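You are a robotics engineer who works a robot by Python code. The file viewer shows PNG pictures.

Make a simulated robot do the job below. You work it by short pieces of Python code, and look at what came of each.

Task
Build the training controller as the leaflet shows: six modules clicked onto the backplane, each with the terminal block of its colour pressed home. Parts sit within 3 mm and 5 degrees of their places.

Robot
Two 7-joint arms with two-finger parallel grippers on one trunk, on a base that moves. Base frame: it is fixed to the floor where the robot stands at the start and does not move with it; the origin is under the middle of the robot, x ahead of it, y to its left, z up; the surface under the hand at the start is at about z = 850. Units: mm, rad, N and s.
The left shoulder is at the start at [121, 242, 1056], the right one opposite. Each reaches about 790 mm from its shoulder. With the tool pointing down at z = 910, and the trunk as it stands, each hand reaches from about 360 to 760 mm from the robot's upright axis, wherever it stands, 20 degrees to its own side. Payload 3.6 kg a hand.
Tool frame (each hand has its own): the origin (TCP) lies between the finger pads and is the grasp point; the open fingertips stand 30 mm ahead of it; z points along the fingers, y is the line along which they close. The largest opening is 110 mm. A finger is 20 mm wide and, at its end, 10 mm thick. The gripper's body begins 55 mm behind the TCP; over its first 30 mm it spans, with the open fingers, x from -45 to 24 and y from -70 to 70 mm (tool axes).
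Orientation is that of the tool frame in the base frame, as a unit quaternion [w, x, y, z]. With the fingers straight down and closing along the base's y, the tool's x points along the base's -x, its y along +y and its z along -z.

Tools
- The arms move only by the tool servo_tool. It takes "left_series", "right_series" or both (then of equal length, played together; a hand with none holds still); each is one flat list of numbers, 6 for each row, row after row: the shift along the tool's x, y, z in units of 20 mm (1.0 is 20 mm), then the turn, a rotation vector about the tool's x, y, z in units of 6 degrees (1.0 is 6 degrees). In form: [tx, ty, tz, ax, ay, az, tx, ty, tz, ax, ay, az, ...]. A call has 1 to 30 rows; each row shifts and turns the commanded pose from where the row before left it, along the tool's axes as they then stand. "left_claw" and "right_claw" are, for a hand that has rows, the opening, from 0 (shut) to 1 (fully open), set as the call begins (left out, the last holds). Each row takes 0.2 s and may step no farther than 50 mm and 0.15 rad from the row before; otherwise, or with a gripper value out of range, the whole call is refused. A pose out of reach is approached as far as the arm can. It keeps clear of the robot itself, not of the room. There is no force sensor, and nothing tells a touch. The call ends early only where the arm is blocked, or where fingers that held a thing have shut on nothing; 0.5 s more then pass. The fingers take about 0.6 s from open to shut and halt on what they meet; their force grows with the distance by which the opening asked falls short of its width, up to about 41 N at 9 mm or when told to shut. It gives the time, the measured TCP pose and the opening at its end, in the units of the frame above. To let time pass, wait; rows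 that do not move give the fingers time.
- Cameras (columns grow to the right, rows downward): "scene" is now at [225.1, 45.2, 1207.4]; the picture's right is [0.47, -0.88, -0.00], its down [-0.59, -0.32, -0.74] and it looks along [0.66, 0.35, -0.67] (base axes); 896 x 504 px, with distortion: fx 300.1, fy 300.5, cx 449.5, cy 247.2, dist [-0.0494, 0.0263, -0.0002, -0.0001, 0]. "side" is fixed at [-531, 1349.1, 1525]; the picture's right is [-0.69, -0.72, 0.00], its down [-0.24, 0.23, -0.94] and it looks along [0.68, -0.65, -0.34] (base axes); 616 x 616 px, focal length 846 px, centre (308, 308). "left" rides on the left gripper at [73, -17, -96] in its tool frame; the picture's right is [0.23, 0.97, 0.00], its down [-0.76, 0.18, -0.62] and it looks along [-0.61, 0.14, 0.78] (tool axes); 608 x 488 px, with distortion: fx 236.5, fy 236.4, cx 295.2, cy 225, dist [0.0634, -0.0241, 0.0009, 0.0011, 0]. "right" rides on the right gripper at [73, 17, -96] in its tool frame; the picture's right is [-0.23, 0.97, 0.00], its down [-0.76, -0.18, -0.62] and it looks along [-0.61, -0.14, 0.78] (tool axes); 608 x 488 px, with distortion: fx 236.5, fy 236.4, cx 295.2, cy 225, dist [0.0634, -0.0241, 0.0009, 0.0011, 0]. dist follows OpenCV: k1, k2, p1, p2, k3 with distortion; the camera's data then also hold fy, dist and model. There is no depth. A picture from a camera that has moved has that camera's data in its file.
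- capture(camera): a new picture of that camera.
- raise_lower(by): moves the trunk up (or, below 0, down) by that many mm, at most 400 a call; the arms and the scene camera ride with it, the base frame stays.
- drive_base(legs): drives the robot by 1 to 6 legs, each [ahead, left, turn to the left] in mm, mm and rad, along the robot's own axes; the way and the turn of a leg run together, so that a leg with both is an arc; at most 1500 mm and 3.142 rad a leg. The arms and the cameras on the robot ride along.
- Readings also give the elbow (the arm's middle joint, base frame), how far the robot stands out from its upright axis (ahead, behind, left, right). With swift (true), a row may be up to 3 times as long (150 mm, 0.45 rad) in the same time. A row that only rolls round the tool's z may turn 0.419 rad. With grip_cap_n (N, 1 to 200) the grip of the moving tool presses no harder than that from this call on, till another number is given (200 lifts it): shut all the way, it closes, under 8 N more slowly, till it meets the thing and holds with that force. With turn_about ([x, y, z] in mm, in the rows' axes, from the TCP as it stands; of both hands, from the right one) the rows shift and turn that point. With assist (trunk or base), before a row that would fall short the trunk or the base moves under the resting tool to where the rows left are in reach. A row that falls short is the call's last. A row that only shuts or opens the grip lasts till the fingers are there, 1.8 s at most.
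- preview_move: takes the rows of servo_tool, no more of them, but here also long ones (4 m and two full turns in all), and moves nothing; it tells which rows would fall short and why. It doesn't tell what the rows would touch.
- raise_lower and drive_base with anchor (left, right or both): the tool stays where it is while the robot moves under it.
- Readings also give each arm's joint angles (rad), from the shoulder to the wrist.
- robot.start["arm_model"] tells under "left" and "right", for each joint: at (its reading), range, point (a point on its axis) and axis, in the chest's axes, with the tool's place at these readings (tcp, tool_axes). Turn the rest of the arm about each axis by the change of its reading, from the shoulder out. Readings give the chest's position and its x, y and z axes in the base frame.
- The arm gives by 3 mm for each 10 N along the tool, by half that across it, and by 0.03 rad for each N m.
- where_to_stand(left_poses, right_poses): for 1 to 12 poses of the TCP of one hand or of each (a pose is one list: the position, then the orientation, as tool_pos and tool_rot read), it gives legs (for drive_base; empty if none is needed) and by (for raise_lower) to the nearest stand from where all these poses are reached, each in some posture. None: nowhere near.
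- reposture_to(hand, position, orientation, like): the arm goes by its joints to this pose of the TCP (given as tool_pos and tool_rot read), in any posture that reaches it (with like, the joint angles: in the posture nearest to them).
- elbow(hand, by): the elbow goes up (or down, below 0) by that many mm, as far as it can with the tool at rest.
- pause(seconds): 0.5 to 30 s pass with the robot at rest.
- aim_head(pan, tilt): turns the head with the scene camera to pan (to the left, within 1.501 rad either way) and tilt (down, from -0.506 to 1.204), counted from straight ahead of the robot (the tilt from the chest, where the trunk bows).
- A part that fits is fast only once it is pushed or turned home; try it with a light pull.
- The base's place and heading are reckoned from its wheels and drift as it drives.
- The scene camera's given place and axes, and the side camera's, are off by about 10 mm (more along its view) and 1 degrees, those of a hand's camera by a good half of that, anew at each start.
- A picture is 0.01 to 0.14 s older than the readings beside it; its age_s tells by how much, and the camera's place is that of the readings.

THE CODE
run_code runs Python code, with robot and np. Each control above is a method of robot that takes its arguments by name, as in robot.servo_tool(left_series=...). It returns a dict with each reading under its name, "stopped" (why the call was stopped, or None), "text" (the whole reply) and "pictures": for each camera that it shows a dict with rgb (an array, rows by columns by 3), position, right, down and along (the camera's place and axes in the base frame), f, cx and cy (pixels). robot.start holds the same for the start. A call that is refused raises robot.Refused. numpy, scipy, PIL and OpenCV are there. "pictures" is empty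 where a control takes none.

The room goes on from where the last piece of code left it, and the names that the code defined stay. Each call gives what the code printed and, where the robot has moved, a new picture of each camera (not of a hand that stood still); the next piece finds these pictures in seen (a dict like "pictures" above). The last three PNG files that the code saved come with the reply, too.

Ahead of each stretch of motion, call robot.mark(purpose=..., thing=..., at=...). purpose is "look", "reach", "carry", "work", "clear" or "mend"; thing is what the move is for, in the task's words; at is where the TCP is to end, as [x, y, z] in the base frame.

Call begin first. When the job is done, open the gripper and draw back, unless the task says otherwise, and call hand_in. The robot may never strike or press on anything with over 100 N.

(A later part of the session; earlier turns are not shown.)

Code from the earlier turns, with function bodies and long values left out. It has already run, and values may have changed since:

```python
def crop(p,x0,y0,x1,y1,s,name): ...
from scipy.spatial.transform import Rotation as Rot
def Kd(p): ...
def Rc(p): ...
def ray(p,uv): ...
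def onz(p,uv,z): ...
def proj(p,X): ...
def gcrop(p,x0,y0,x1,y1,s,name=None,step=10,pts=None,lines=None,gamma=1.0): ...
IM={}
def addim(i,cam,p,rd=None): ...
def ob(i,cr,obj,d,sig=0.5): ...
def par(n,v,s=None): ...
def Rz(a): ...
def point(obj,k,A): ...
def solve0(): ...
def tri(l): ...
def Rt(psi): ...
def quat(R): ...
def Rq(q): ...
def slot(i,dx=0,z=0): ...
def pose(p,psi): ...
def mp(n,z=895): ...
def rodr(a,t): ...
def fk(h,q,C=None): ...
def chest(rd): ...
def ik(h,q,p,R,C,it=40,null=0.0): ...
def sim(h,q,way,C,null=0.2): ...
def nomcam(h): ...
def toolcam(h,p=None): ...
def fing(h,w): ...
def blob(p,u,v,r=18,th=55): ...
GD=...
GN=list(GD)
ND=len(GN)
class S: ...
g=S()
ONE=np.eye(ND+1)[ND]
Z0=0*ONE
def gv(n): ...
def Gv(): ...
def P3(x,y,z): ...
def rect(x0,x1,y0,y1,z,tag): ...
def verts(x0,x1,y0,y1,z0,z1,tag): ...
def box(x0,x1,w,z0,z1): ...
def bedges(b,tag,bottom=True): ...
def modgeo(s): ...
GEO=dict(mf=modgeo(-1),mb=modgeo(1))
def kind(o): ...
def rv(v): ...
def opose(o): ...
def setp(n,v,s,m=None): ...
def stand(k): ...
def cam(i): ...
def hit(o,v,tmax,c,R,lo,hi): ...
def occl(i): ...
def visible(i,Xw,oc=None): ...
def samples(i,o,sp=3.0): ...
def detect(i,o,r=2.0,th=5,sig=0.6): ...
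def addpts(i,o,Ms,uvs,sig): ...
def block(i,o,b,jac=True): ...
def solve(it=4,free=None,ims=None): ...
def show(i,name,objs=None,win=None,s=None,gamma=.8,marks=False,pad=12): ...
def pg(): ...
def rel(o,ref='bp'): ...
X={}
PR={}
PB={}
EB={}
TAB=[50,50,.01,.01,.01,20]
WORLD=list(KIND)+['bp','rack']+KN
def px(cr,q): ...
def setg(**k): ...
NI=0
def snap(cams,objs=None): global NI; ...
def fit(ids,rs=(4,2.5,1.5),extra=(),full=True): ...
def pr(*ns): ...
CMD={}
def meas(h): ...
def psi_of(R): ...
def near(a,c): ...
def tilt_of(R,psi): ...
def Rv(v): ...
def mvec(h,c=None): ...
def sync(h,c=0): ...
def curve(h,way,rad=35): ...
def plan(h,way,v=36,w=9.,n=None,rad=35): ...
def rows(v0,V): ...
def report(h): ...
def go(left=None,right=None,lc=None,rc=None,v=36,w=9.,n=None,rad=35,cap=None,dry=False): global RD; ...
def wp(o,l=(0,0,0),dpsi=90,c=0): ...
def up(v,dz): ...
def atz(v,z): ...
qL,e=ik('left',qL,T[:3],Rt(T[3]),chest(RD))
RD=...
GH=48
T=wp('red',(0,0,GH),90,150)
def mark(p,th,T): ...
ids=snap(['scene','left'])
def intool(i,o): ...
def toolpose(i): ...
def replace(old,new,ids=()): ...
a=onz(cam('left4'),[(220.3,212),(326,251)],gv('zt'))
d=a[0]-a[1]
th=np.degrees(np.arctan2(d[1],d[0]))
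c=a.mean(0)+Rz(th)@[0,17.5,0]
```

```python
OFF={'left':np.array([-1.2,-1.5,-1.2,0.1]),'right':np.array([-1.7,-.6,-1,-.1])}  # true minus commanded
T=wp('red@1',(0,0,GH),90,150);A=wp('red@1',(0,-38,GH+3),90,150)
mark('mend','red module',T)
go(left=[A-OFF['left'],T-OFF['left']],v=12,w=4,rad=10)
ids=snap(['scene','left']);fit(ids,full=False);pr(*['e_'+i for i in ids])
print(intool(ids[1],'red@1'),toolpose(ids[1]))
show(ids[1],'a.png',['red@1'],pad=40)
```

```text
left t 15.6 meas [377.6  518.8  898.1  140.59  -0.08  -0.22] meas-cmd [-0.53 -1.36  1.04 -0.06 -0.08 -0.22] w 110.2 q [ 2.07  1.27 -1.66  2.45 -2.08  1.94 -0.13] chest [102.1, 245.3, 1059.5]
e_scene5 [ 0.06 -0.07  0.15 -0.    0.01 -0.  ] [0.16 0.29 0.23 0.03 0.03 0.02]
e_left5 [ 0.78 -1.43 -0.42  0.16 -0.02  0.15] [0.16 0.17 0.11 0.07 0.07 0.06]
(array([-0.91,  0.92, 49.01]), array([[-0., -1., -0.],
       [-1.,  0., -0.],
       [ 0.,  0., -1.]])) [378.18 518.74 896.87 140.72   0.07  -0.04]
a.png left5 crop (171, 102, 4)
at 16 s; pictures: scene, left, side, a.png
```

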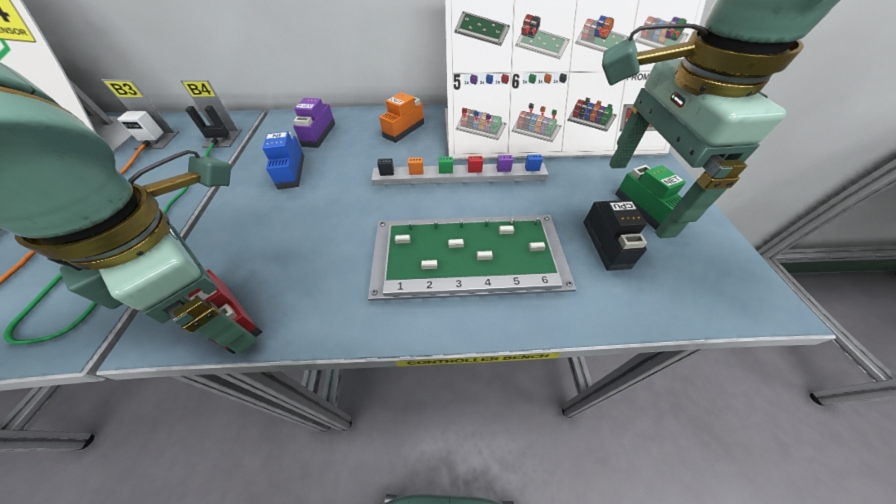

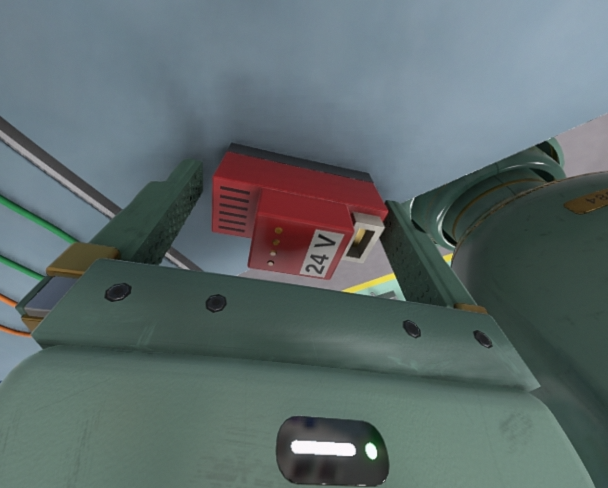

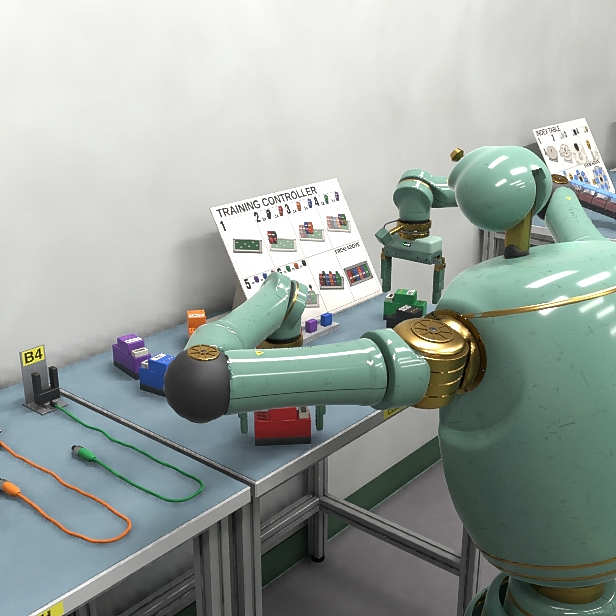

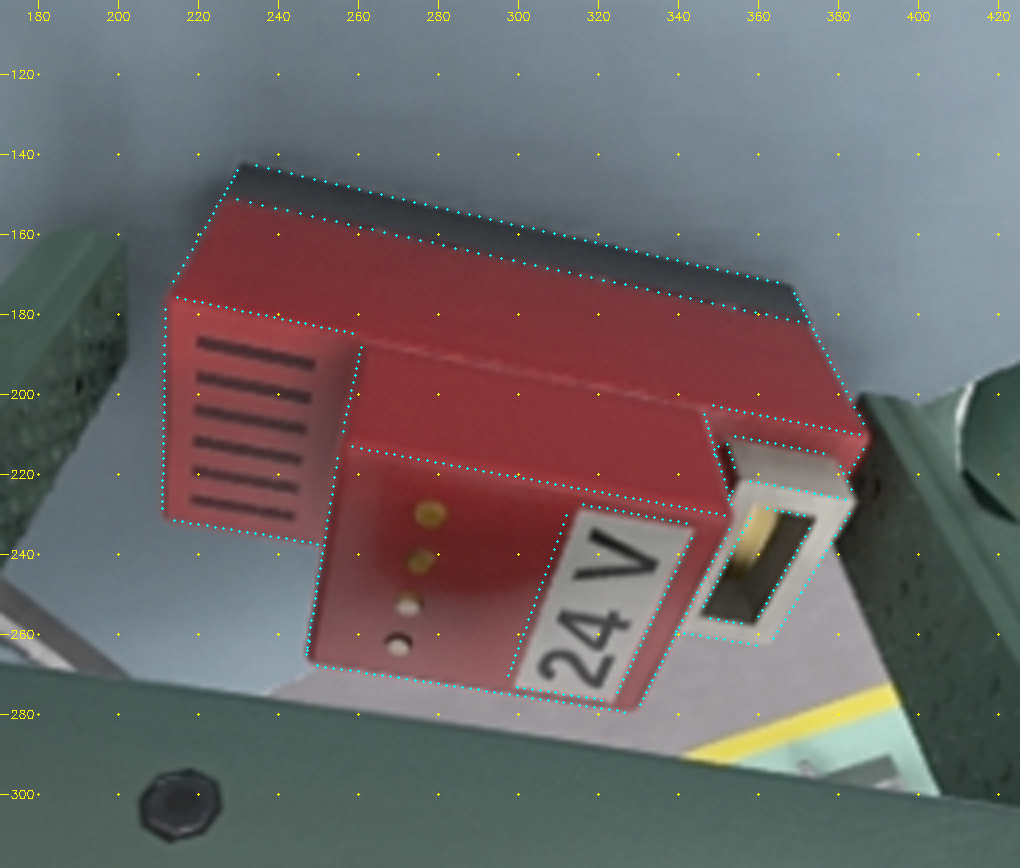

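```python
fit(ids,rs=(2,1.5));pg()
def grip(h,w,cap=None,n=1):
    global RD
    kw={h+'_series':[0.]*(6*n),h+'_claw':w/110}
    if cap is not None: kw['grip_cap_n']=cap
    RD=robot.servo_tool(**kw);report(h)
    if RD['stopped']: print('STOPPED',RD['stopped'])
def sl(i,z=0,dx=0,dy=0,dpsi=90,c=90): return wp('bp',(dx,(3.5-i)*36+dy,gv('pH')+z),dpsi,c)
grip('left',0)
assert 84<RD['left_grip_width']<92
T=sl(1,49+16,0,-0.9)-OFF['left'];mark('carry','red module',sl(1,49))
go(left=[up(CMD['left'][:4],62),up(T,30),T],v=28,w=6)
ids=snap(['scene','left'])
```

```text
med 0.20543812876529832
{'zt': 848.1, 'L': 89.49, 'W': 34.96, 'H1': 43.59, 'H2': 65.76, 'Ln': 43.3, 'Wn': 34.47, 'hb': 13.4, 'lx0': -17.89, 'lx1': -3.6, 'lw': 30.67, 'sx': 33.93, 'sox': 15.45, 'soy': 27.27, 'sh': 53.17, 'six': 8.13, 'siy': 20.27, 'pL': 92.23, 'pW': 217.97, 'pH': 15.37, 'ux0': -64.07, 'ux1': 48.0, 'uW': 222.0, 'uH': 14.53, 'fx0': -66.26, 'fx1': 65.34, 'fW': 263.27, 'fH': 5.61, 'cx0': -57.83, 'cx1': 57.77, 'cy': 123.9, 'cz': 6.59, 'rL': 32.6, 'rW': 300.61, 'rH': 12.96, 'kx': 13.92, 'ky': 23.58, 'kh': 25.16, 'fw': 9.46, 'fz': 29.97, 'fy': 55.54, 'gx': 23.73, 'gz': -63.95, 'gy1': 24.95, 'gy2': 45.41}
left t 16.6 meas [377.8  518.8  898.4  140.59   0.07  -0.15] meas-cmd [-0.33 -1.36  1.34 -0.06  0.07 -0.15] w 89.5 q [ 2.07  1.26 -1.66  2.45 -2.08  1.95 -0.13] chest [101.9, 245.3, 1059.6]
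left t 19.5 meas [479.1  320.8  929.6   95.19  -0.08   0.08] meas-cmd [-0.21  0.49 -0.07  0.13 -0.08  0.08] w 89.5 q [ 2.09  0.47 -1.64  1.89 -1.96  1.87 -0.66] chest [102.6, 246.0, 1061.1]
at 20 s; pictures: scene, left, side
```

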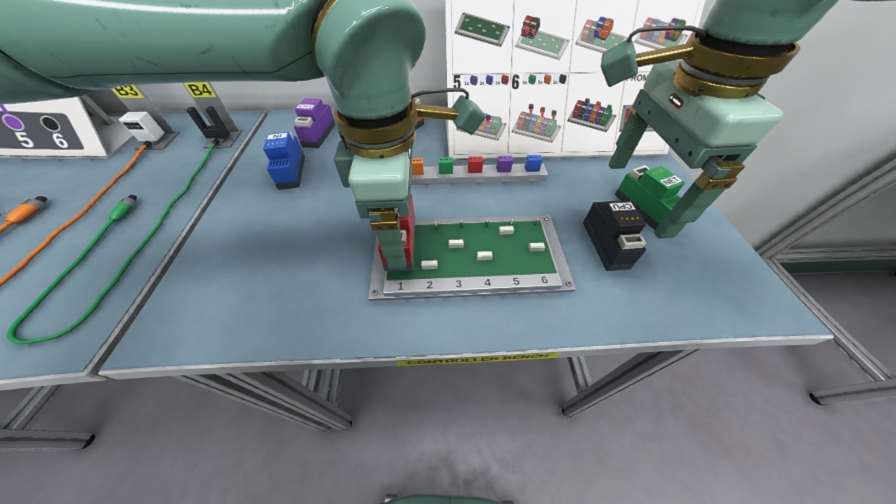

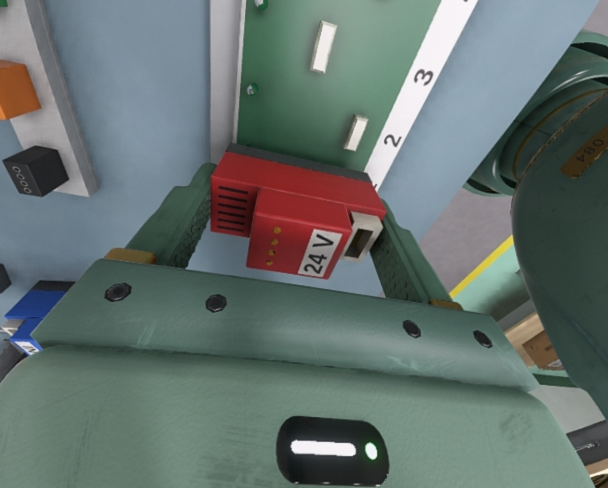

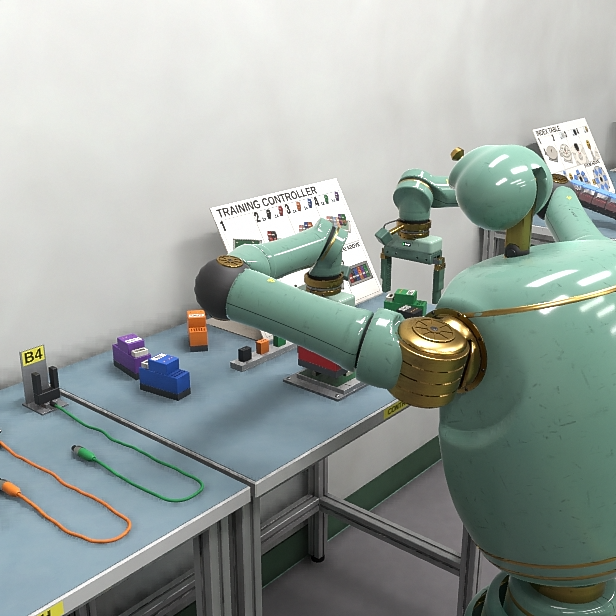

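```python
def held(base,ids,it,sg=(2,2,2,.5,.5,1)):
    i=[k for k in ids if IM[k]['cam'] in('left','right')][0];v=toolpose(i);R=Rv(v);t=v[:3]+R@it[0];Q=R@it[1]
    a=np.degrees(np.arctan2(Q[1,0]-Q[0,1],Q[0,0]+Q[1,1]));tl=np.degrees(Rot.from_matrix(Q@Rz(a).T).as_rotvec())
    old=[o for o in WORLD if o.split('@')[0]==base][0];new='%s@%d'%(base,NI)
    setp(new,[t[0],t[1],t[2]-gv('zt'),tl[0],tl[1],a],sg)
    if new!=old: replace(old,new,ids)
    return new
IT=intool('left5','red@1');IT[0][1]=0
o=held('red',ids,IT);fit(ids,extra=[o]);pr(o,*['e_'+i for i in ids]);print(rel(o),intool(ids[1],o),toolpose(ids[1]))
show(ids[1],'a.png',win=(180,0,490,290),s=4);show(ids[0],'b.png',win=(360,185,585,305))
gcrop(IM[ids[1]],230,0,400,165,7,'c.png')
```

```text
med 0.20600672999503977
red@6 [480.31 321.04  31.02  -0.89   0.2    5.34] [0.34 0.35 0.2  0.12 0.13 0.12]
e_scene6 [-0.05  0.02  0.08  0.    0.   -0.  ] [0.34 0.42 0.41 0.05 0.06 0.05]
e_left6 [-0.52 -0.32  0.14  0.04 -0.01  0.02] [0.37 0.41 0.32 0.08 0.07 0.06]
[ 2.26 91.06 31.03 -0.86  0.28  0.18] (array([-0.9 ,  0.35, 49.42]), array([[-0.01, -1.  , -0.01],
       [-1.  ,  0.01, -0.  ],
       [ 0.  ,  0.01, -1.  ]])) [480.74 320.26 928.54  95.03  -0.09   0.  ]
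a.png left6 crop (180, 0, 4)
b.png scene6 crop (360, 185, 6)
at 20 s; pictures: a.png, b.png, c.png
```

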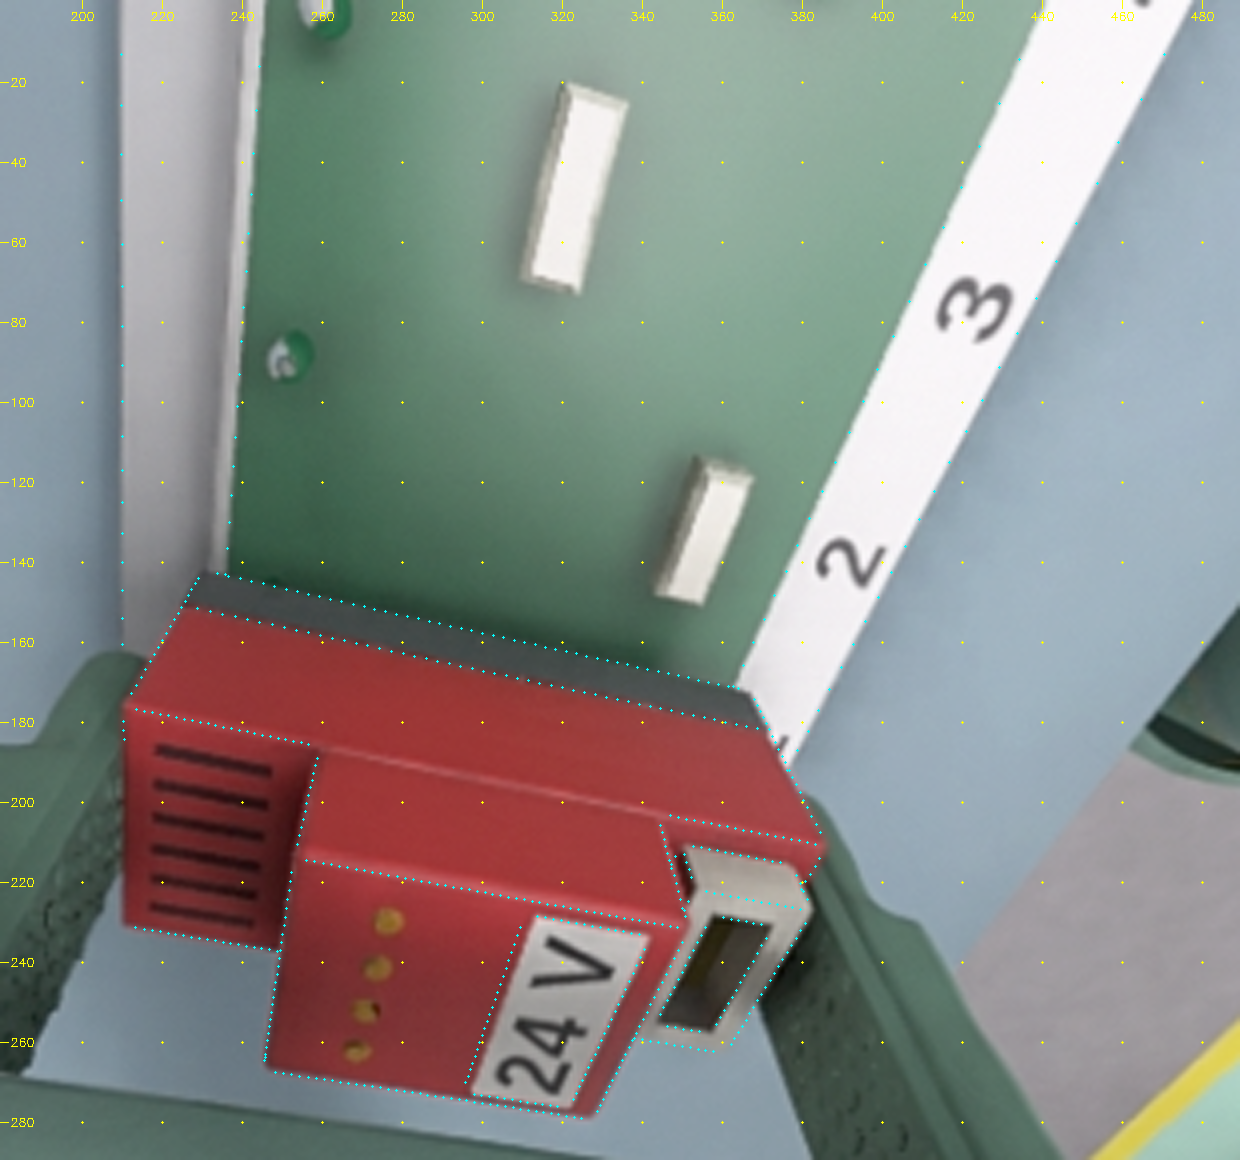

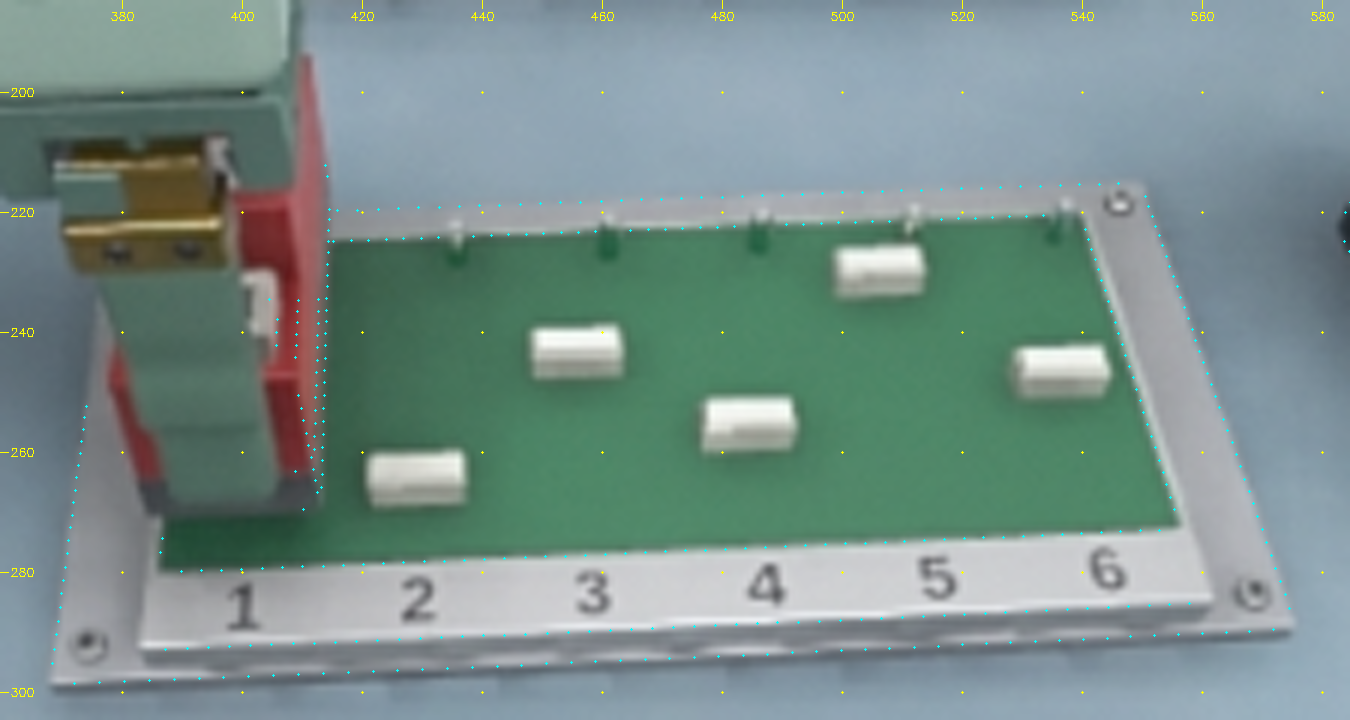

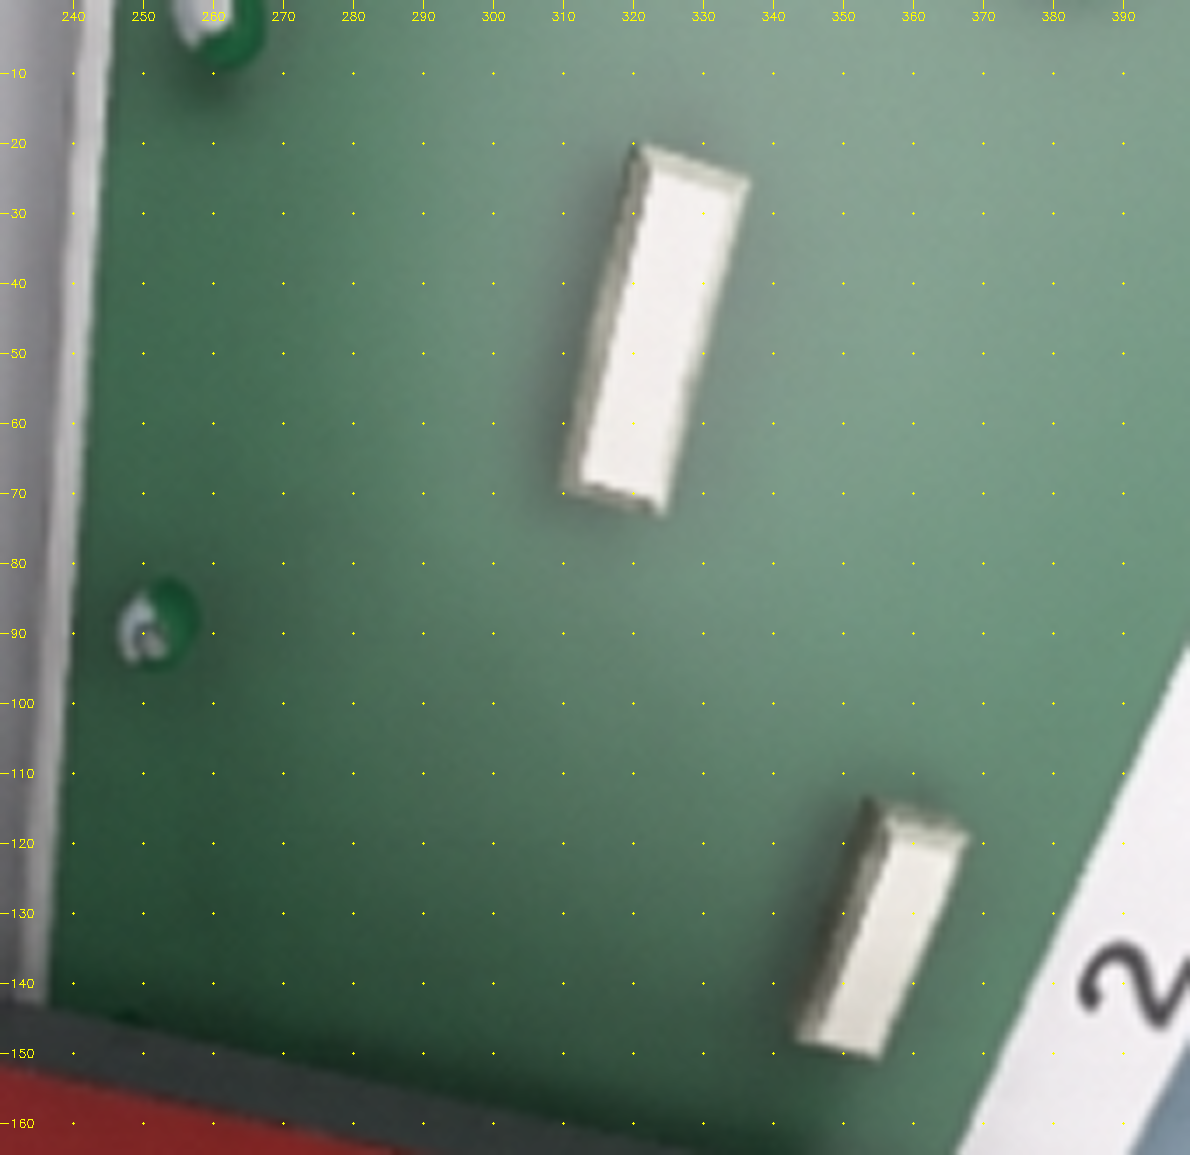

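```python
t,R=opose('bp')
for hz in(8,9):
  for q in([(658,174),(742,195),(660,497),(579,480)],[(892,836),(962,848),(880,1056),(815,1041)]):
    a=(onz(cam('left6'),[px((230,0,7),u) for u in q],gv('zt')+gv('pH')+hz)-t)@R;print(hz,a[:,:2].ravel(),a.mean(0))
def adddims(**k):
    global ND,ONE,Z0
    n0=ND
    for n,v in k.items(): GD[n]=v;GN.append(n)
    ND=len(GN);pad=lambda M:np.concatenate([M[...,:n0],np.zeros(M.shape[:-1]+(ND-n0,)),M[...,n0:]],-1)
    for j,n in enumerate(GN): setattr(g,n,np.eye(ND+1)[j])
    ONE=np.eye(ND+1)[ND];Z0=0*ONE
    for D in(PB,EB):
        for kk,b in list(D.items()): D[kk]=(pad(b[0]),)+tuple(b[1:])
    for G_ in GEO.values():
        G_['E']=[(pad(a),pad(b),t) for a,b,t in G_['E']];G_['B']=[(pad(a),pad(b)) for a,b in G_['B']]
    v=np.array(list(k.values()),float);X['G']=np.r_[X['G'],v[:,0]];PR['G']=(np.r_[PR['G'][0],v[:,0]],np.r_[PR['G'][1],v[:,1]])
adddims(pitch=(36,.3),hw=(5.6,1),hl=(19.6,1),hH=(24,1),hW=(8,1),hL=(22,1),hs=(5.4,.2),hx0=(0,1),hy0=(0,1))
HK=[3,-5,1,-3,5,-1]
for i in range(6):
    cx=g.hx0+HK[i]*g.hs;cy=g.hy0+(2.5-i)*g.pitch
    GEO['bp']['E']+=rect(cx-g.hw/2,cx+g.hw/2,cy-g.hl/2,cy+g.hl/2,g.hH,'head')+verts(cx-g.hW/2,cx+g.hW/2,cy-g.hL/2,cy+g.hL/2,g.pH,g.hH-1.2*ONE,'headv')
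    GEO['bp']['B'][2+i]=(P3(cx-g.hW/2,cy-g.hL/2,g.pH),P3(cx+g.hW/2,cy+g.hL/2,g.hH-1.2*ONE))
src=open('lib.py').read();a=src.index('def occl');b=src.index('def visible')
exec(src[a:b].replace("L.append((c,R,np.array([-48,-75,-200.]),np.array([28,75,-52.])));L.append((c,R,np.array([20,-40,-135.]),np.array([100,40,-80.])))",
 "L.append((c,R,np.array([-26,-72,-125.]),np.array([26,72,-52.])));L.append((c,R,np.array([-50,-42,-200.]),np.array([0,42,-55.])));L.append((c,R,np.array([-42,-42,-200.]),np.array([42,42,-115.])));L.append((c,R,np.array([20,-40,-135.]),np.array([100,40,-85.])))").replace("else 4","else 2.5"))
for i in IM:
    if i[0]!='T': detect(i,'bp',1.5)
solve(3)
fit(ids,rs=(2,1.5),extra=[o]);pr(o,*['e_'+i for i in ids]);print(rel(o),intool(ids[1],o),toolpose(ids[1]));pg()
show(ids[1],'a.png',win=(180,0,490,290),s=4);show(ids[0],'b.png',win=(360,185,475,305),s=9)
```

```text
8 [ 7.24  9.4   1.2   9.15  1.46 26.95  7.82 27.3 ] [ 4.43 18.2  23.42]
8 [-25.45  45.66 -31.73  45.27 -31.95  63.92 -25.49  63.9 ] [-28.65  54.69  23.42]
9 [ 7.33  9.43  1.33  9.19  1.59 26.87  7.9  27.22] [ 4.54 18.18 24.42]
9 [-25.15  45.45 -31.39  45.07 -31.6   63.6  -25.19  63.57] [-28.33  54.42  24.42]
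med 0.21237726868676238
red@6 [480.31 321.01  30.98  -0.92   0.16   5.34] [0.33 0.34 0.19 0.12 0.13 0.12]
e_scene6 [-0.01  0.11  0.16  0.    0.01 -0.01] [0.34 0.4  0.39 0.05 0.06 0.05]
e_left6 [-0.56 -0.35  0.12  0.04 -0.01  0.02] [0.36 0.41 0.31 0.08 0.07 0.06]
[ 2.25 91.02 30.98 -0.9   0.25  0.19] (array([-0.88,  0.33, 49.41]), array([[-0.01, -1.  , -0.01],
       [-1.  ,  0.01, -0.  ],
       [ 0.  ,  0.01, -1.  ]])) [480.71 320.23 928.51  95.03  -0.09  -0.01]
{'zt': 848.12, 'L': 89.53, 'W': 34.94, 'H1': 43.6, 'H2': 65.78, 'Ln': 43.46, 'Wn': 34.3, 'hb': 13.41, 'lx0': -17.94, 'lx1': -3.65, 'lw': 30.77, 'sx': 34.01, 'sox': 15.42, 'soy': 27.28, 'sh': 53.19, 'six': 8.18, 'siy': 20.4, 'pL': 92.26, 'pW': 217.98, 'pH': 15.42, 'ux0': -63.96, 'ux1': 48.0, 'uW': 221.99, 'uH': 14.38, 'fx0': -66.23, 'fx1': 65.47, 'fW': 263.27, 'fH': 5.6, 'cx0': -57.82, 'cx1': 57.81, 'cy': 123.9, 'cz': 6.61, 'rL': 32.44, 'rW': 300.63, 'rH': 12.89, 'kx': 13.65, 'ky': 23.44, 'kh': 25.21, 'fw': 9.47, 'fz': 29.96, 'fy': 55.57, 'gx': 23.79, 'gz': -64.01, 'gy1': 24.97, 'gy2': 45.44, 'pitch': 36.04, 'hw': 6.75, 'hl': 19.02, 'hH': 24.84, 'hW': 7.87, 'hL': 21.69, 'hs': 5.47, 'hx0': -0.89, 'hy0': -0.37}
a.png left6 crop (180, 0, 4)
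b.png scene6 crop (360, 185, 9)
at 20 s; pictures: a.png, b.png
```

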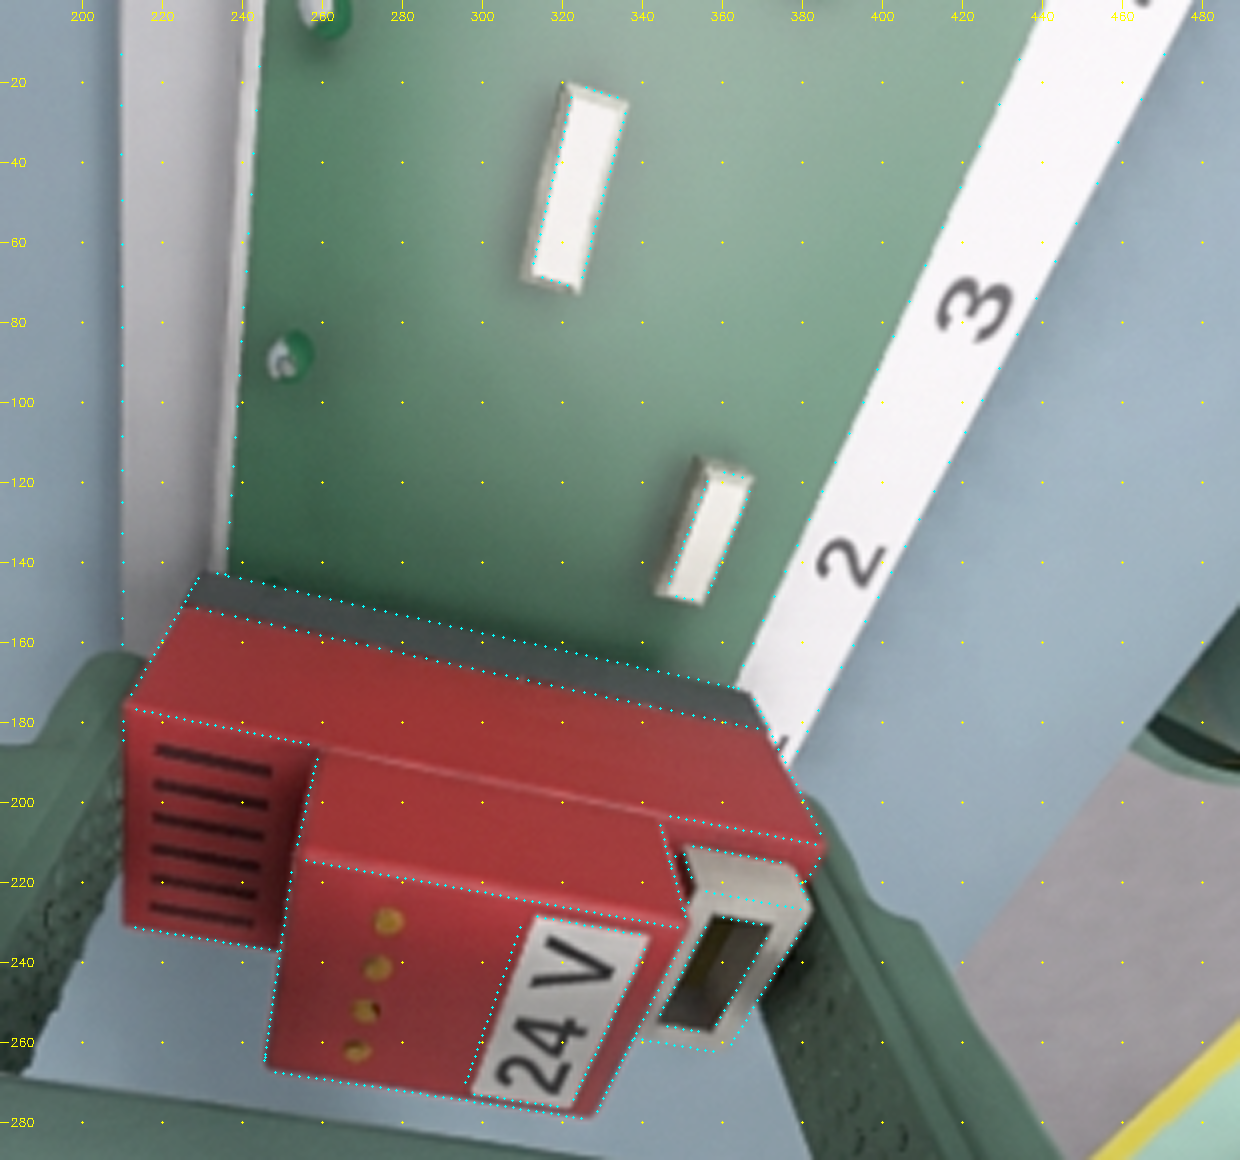

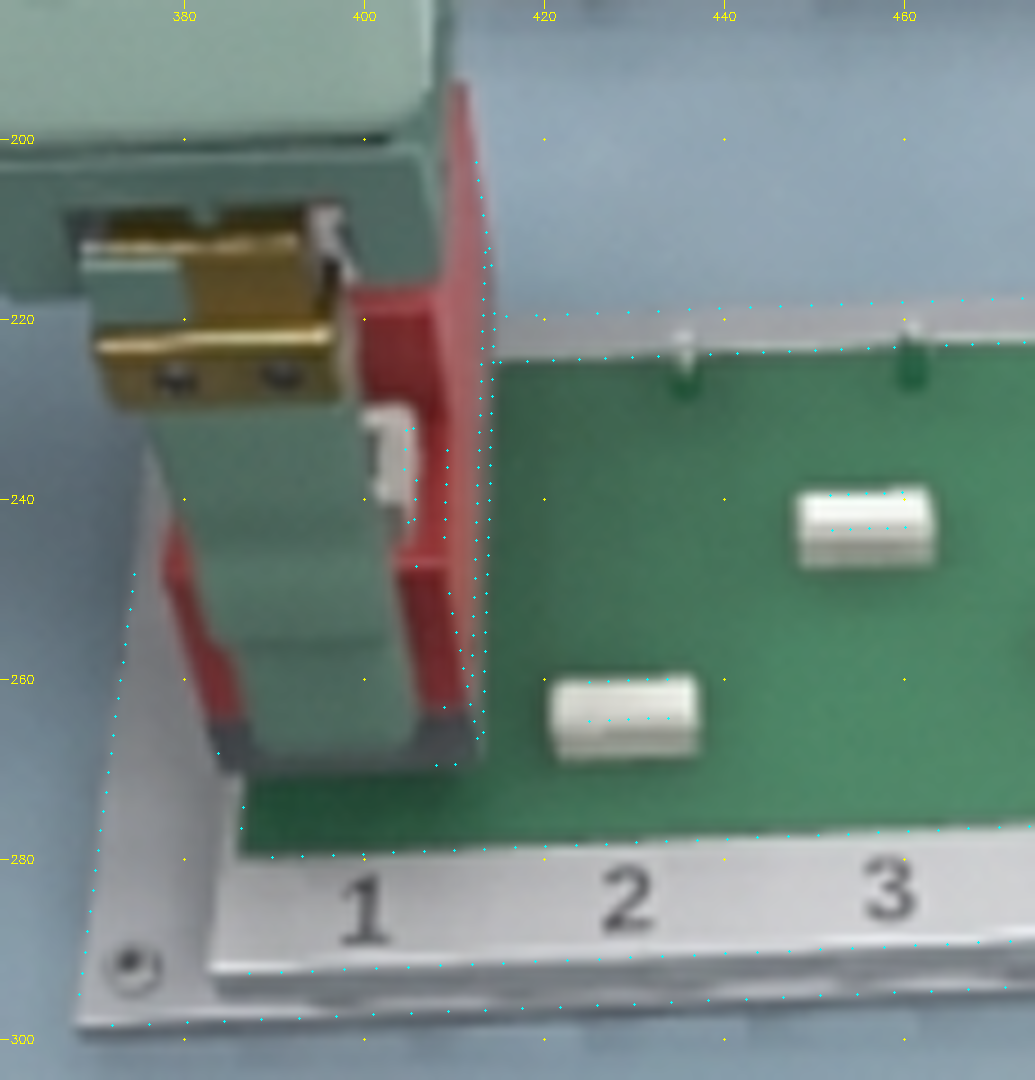

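```python
def vec(p,R,c):
    a=near(psi_of(R),c);return np.r_[p,a,tilt_of(R,a)]
def align(h,o,l,ref='bp',kt=0.8):
    t,R=opose(o);t0,Q=opose(ref);w=Rot.from_matrix(Q@R.T).as_rotvec()*[kt,kt,1];D=Rot.from_rotvec(w).as_matrix()
    v=CMD[h];return vec(t0+Q@np.array(l,float)+D@(v[:3]-t),D@Rv(v),v[3])
def look(h,base,rs=(4,2.5,1.5),full=False,ref='bp',sg=(2,2,2,.5,.5,1)):
    global ids,o,IT
    ids=snap(['scene',h]);o=held(base,ids,IT,sg);fit(ids,rs=rs,extra=[o],full=full);IT=intool(ids[1],o)
    print(' ',o,'rel',rel(o,ref),'intool',IT[0],'tool-cmd',toolpose(ids[1])-CMD[h],'e',X['e_'+ids[1]])
T=align('left',o,(-.2,90,gv('pH')));print(T,CMD['left'])
go(left=[up(T,13),up(T,3)],v=4,rad=2)
look('left','red');show(ids[1],'a.png',win=(180,0,490,290),s=4)
```

```text
[476.84 318.43 914.09  94.87   0.73  -0.13] [479.31 320.31 929.67  95.06   0.     0.  ]
left t 21.2 meas [477.5  318.1  917.6   94.94   0.65  -0.13] meas-cmd [ 0.66 -0.33  0.51  0.07 -0.08 -0.  ] w 89.5 q [ 2.07  0.46 -1.66  1.9  -1.98  1.86 -0.64] chest [102.6, 246.0, 1061.2]
  red@7 rel [-0.34 90.03 19.23 -0.01  0.04 -0.02] intool [-0.84  0.31 49.37] tool-cmd [ 1.23 -0.12 -0.38 -0.04  0.04 -0.02] e [ 0.7  -0.09 -0.11 -0.    0.02 -0.01]
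a.png left7 crop (180, 0, 4)
at 21 s; pictures: scene, left, side, a.png
```

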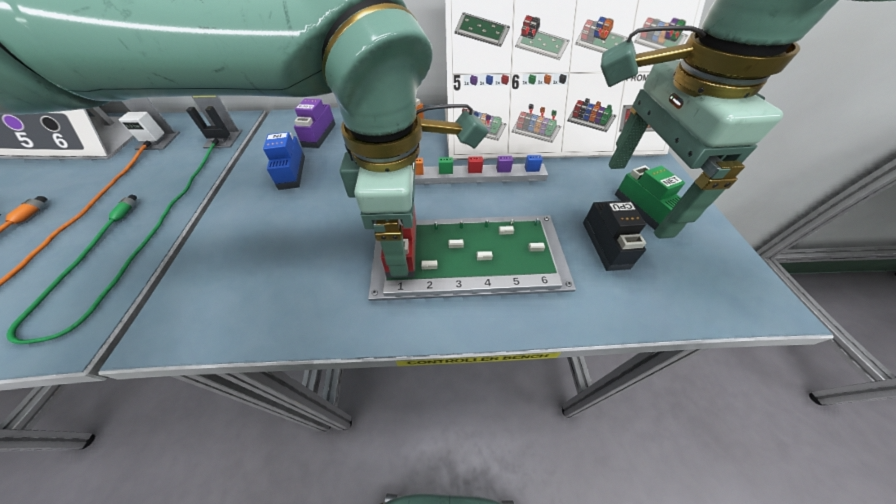

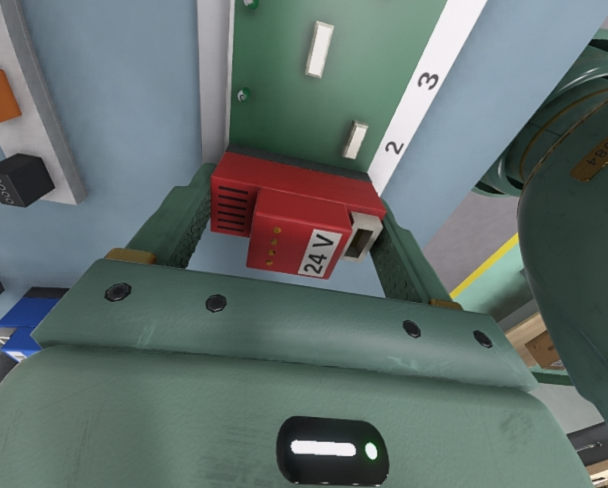

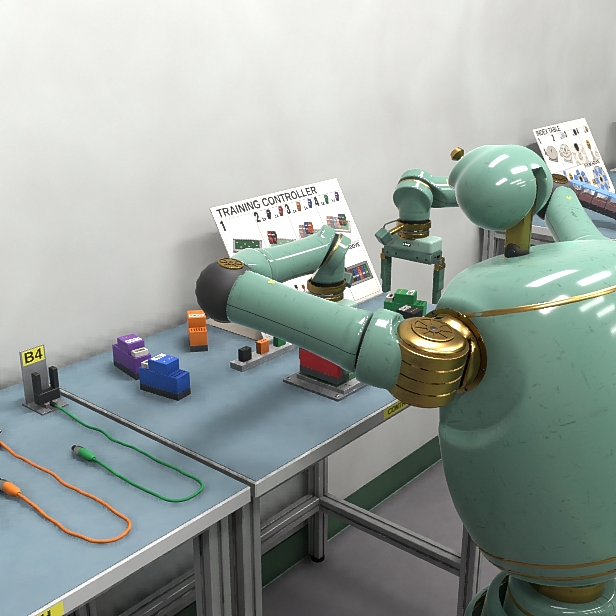

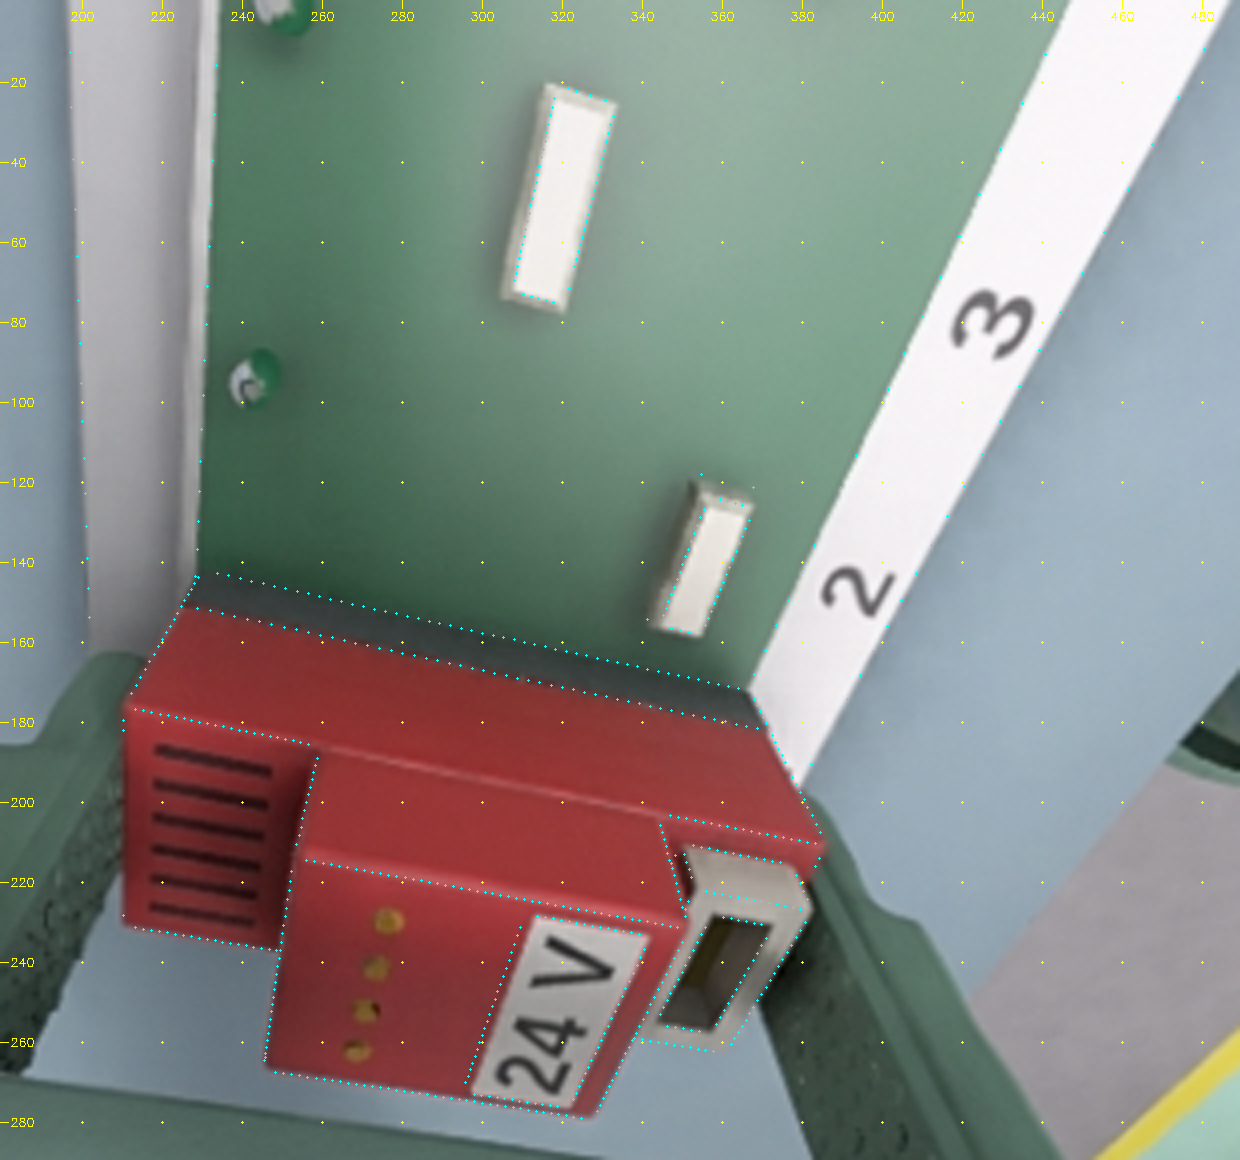

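```python
mark('work','red module',T)
go(left=[up(T,-7)],v=3.5)
look('left','red');show(ids[1],'a.png',win=(180,0,490,290),s=4)
```

```text
left t 22.3 meas [478.9  319.6  913.9   95.11   0.32   0.01] meas-cmd [ 2.06  1.17  6.81  0.23 -0.41  0.15] w 89.5 q [ 2.06  0.46 -1.66  1.9  -1.98  1.85 -0.64] chest [100.2, 246.7, 1061.9]
  red@8 rel [-0.17 90.21 16.17 -0.73  0.32  0.25] intool [-0.65  0.39 49.37] tool-cmd [ 1.59  0.59  6.56  0.28 -0.32  0.14] e [ 1.12 -1.75 -1.06 -0.07 -0.1   0.02]
a.png left8 crop (180, 0, 4)
at 22 s; pictures: scene, left, side, a.png
```

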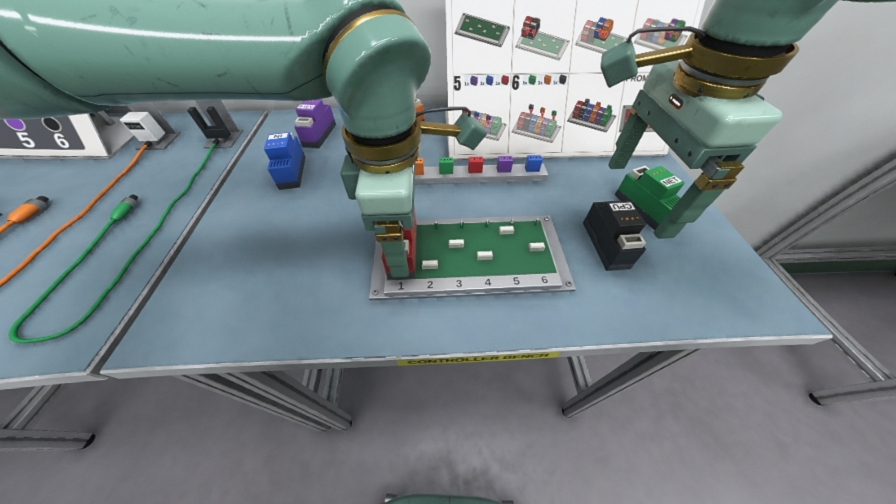

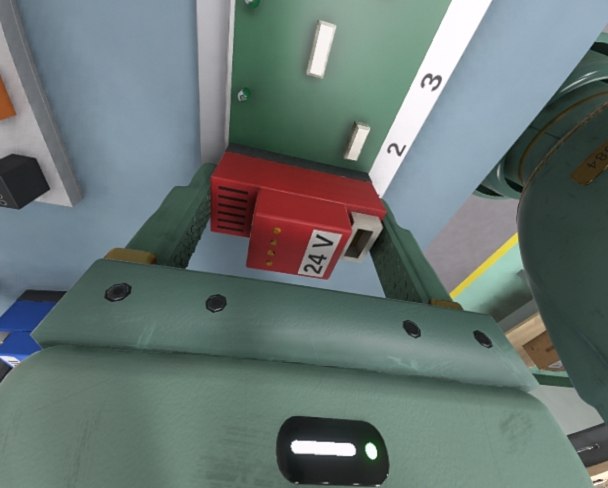

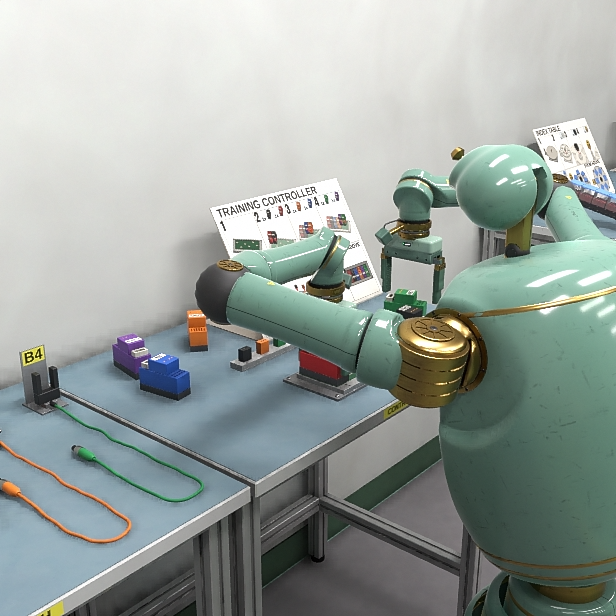

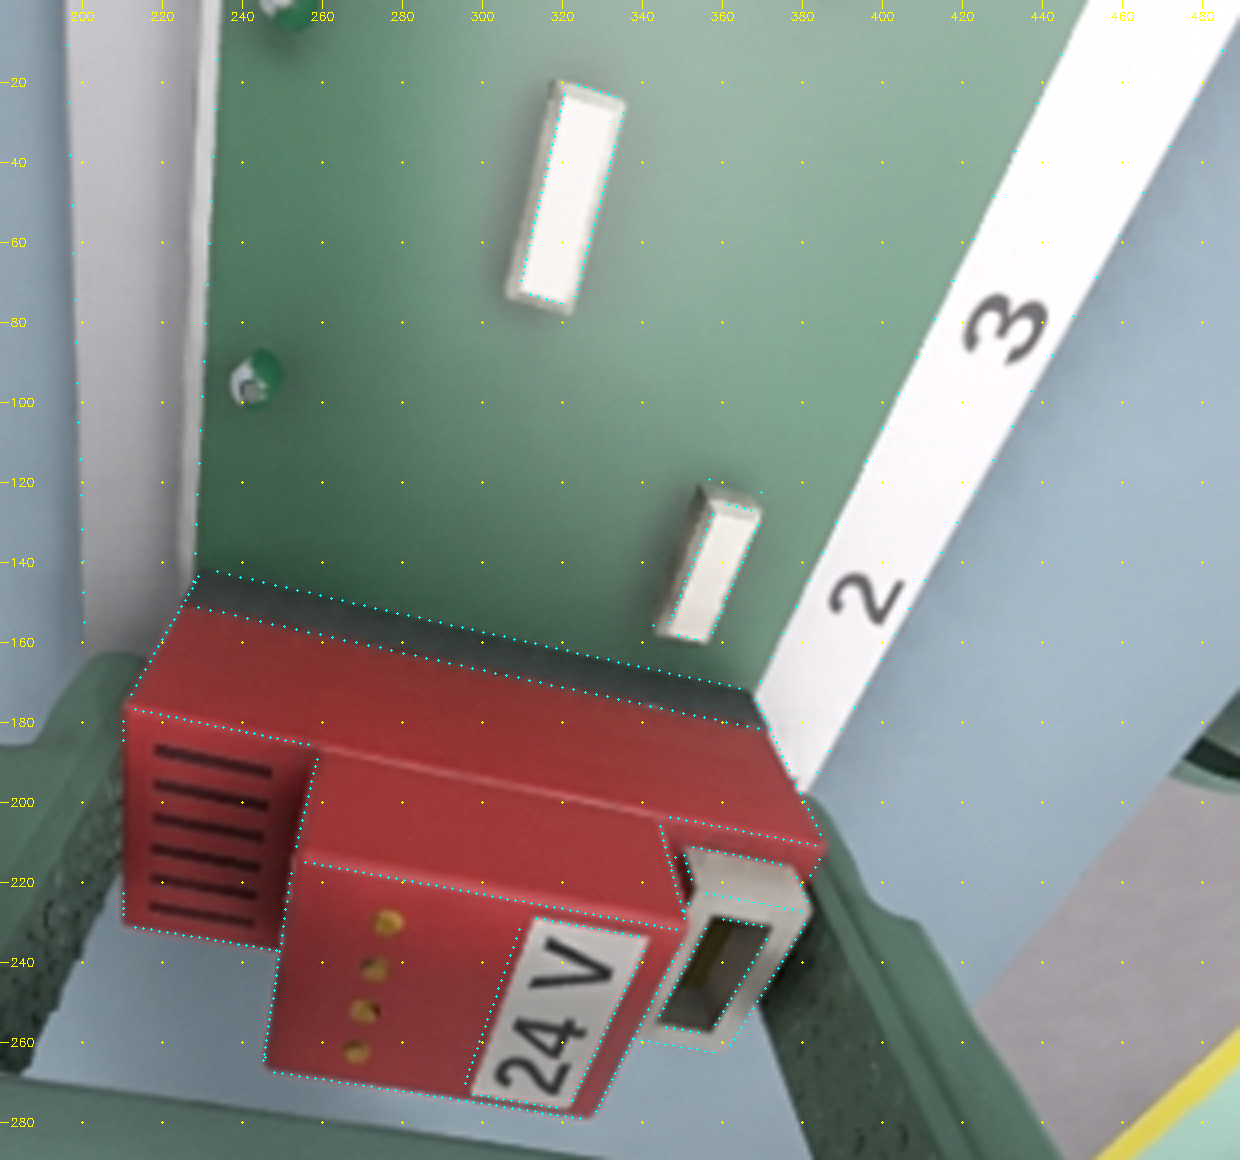

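```python
go(left=[up(T,2.5)],v=4)
look('left','red')
```

```text
left t 23.4 meas [478.9  319.6  913.9   95.11   0.41  -0.06] meas-cmd [ 2.06  1.17 -2.69  0.23 -0.32  0.07] w 89.5 q [ 2.06  0.46 -1.65  1.91 -1.98  1.85 -0.63] chest [102.5, 244.7, 1061.6]
  red@9 rel [-0.16 90.2  16.16 -0.73  0.32  0.25] intool [-0.61  0.39 49.36] tool-cmd [ 1.59  0.57 -2.96  0.27 -0.27  0.14] e [ 1.13 -1.76 -1.05 -0.07 -0.11  0.02]
at 23 s; pictures: scene, side
```

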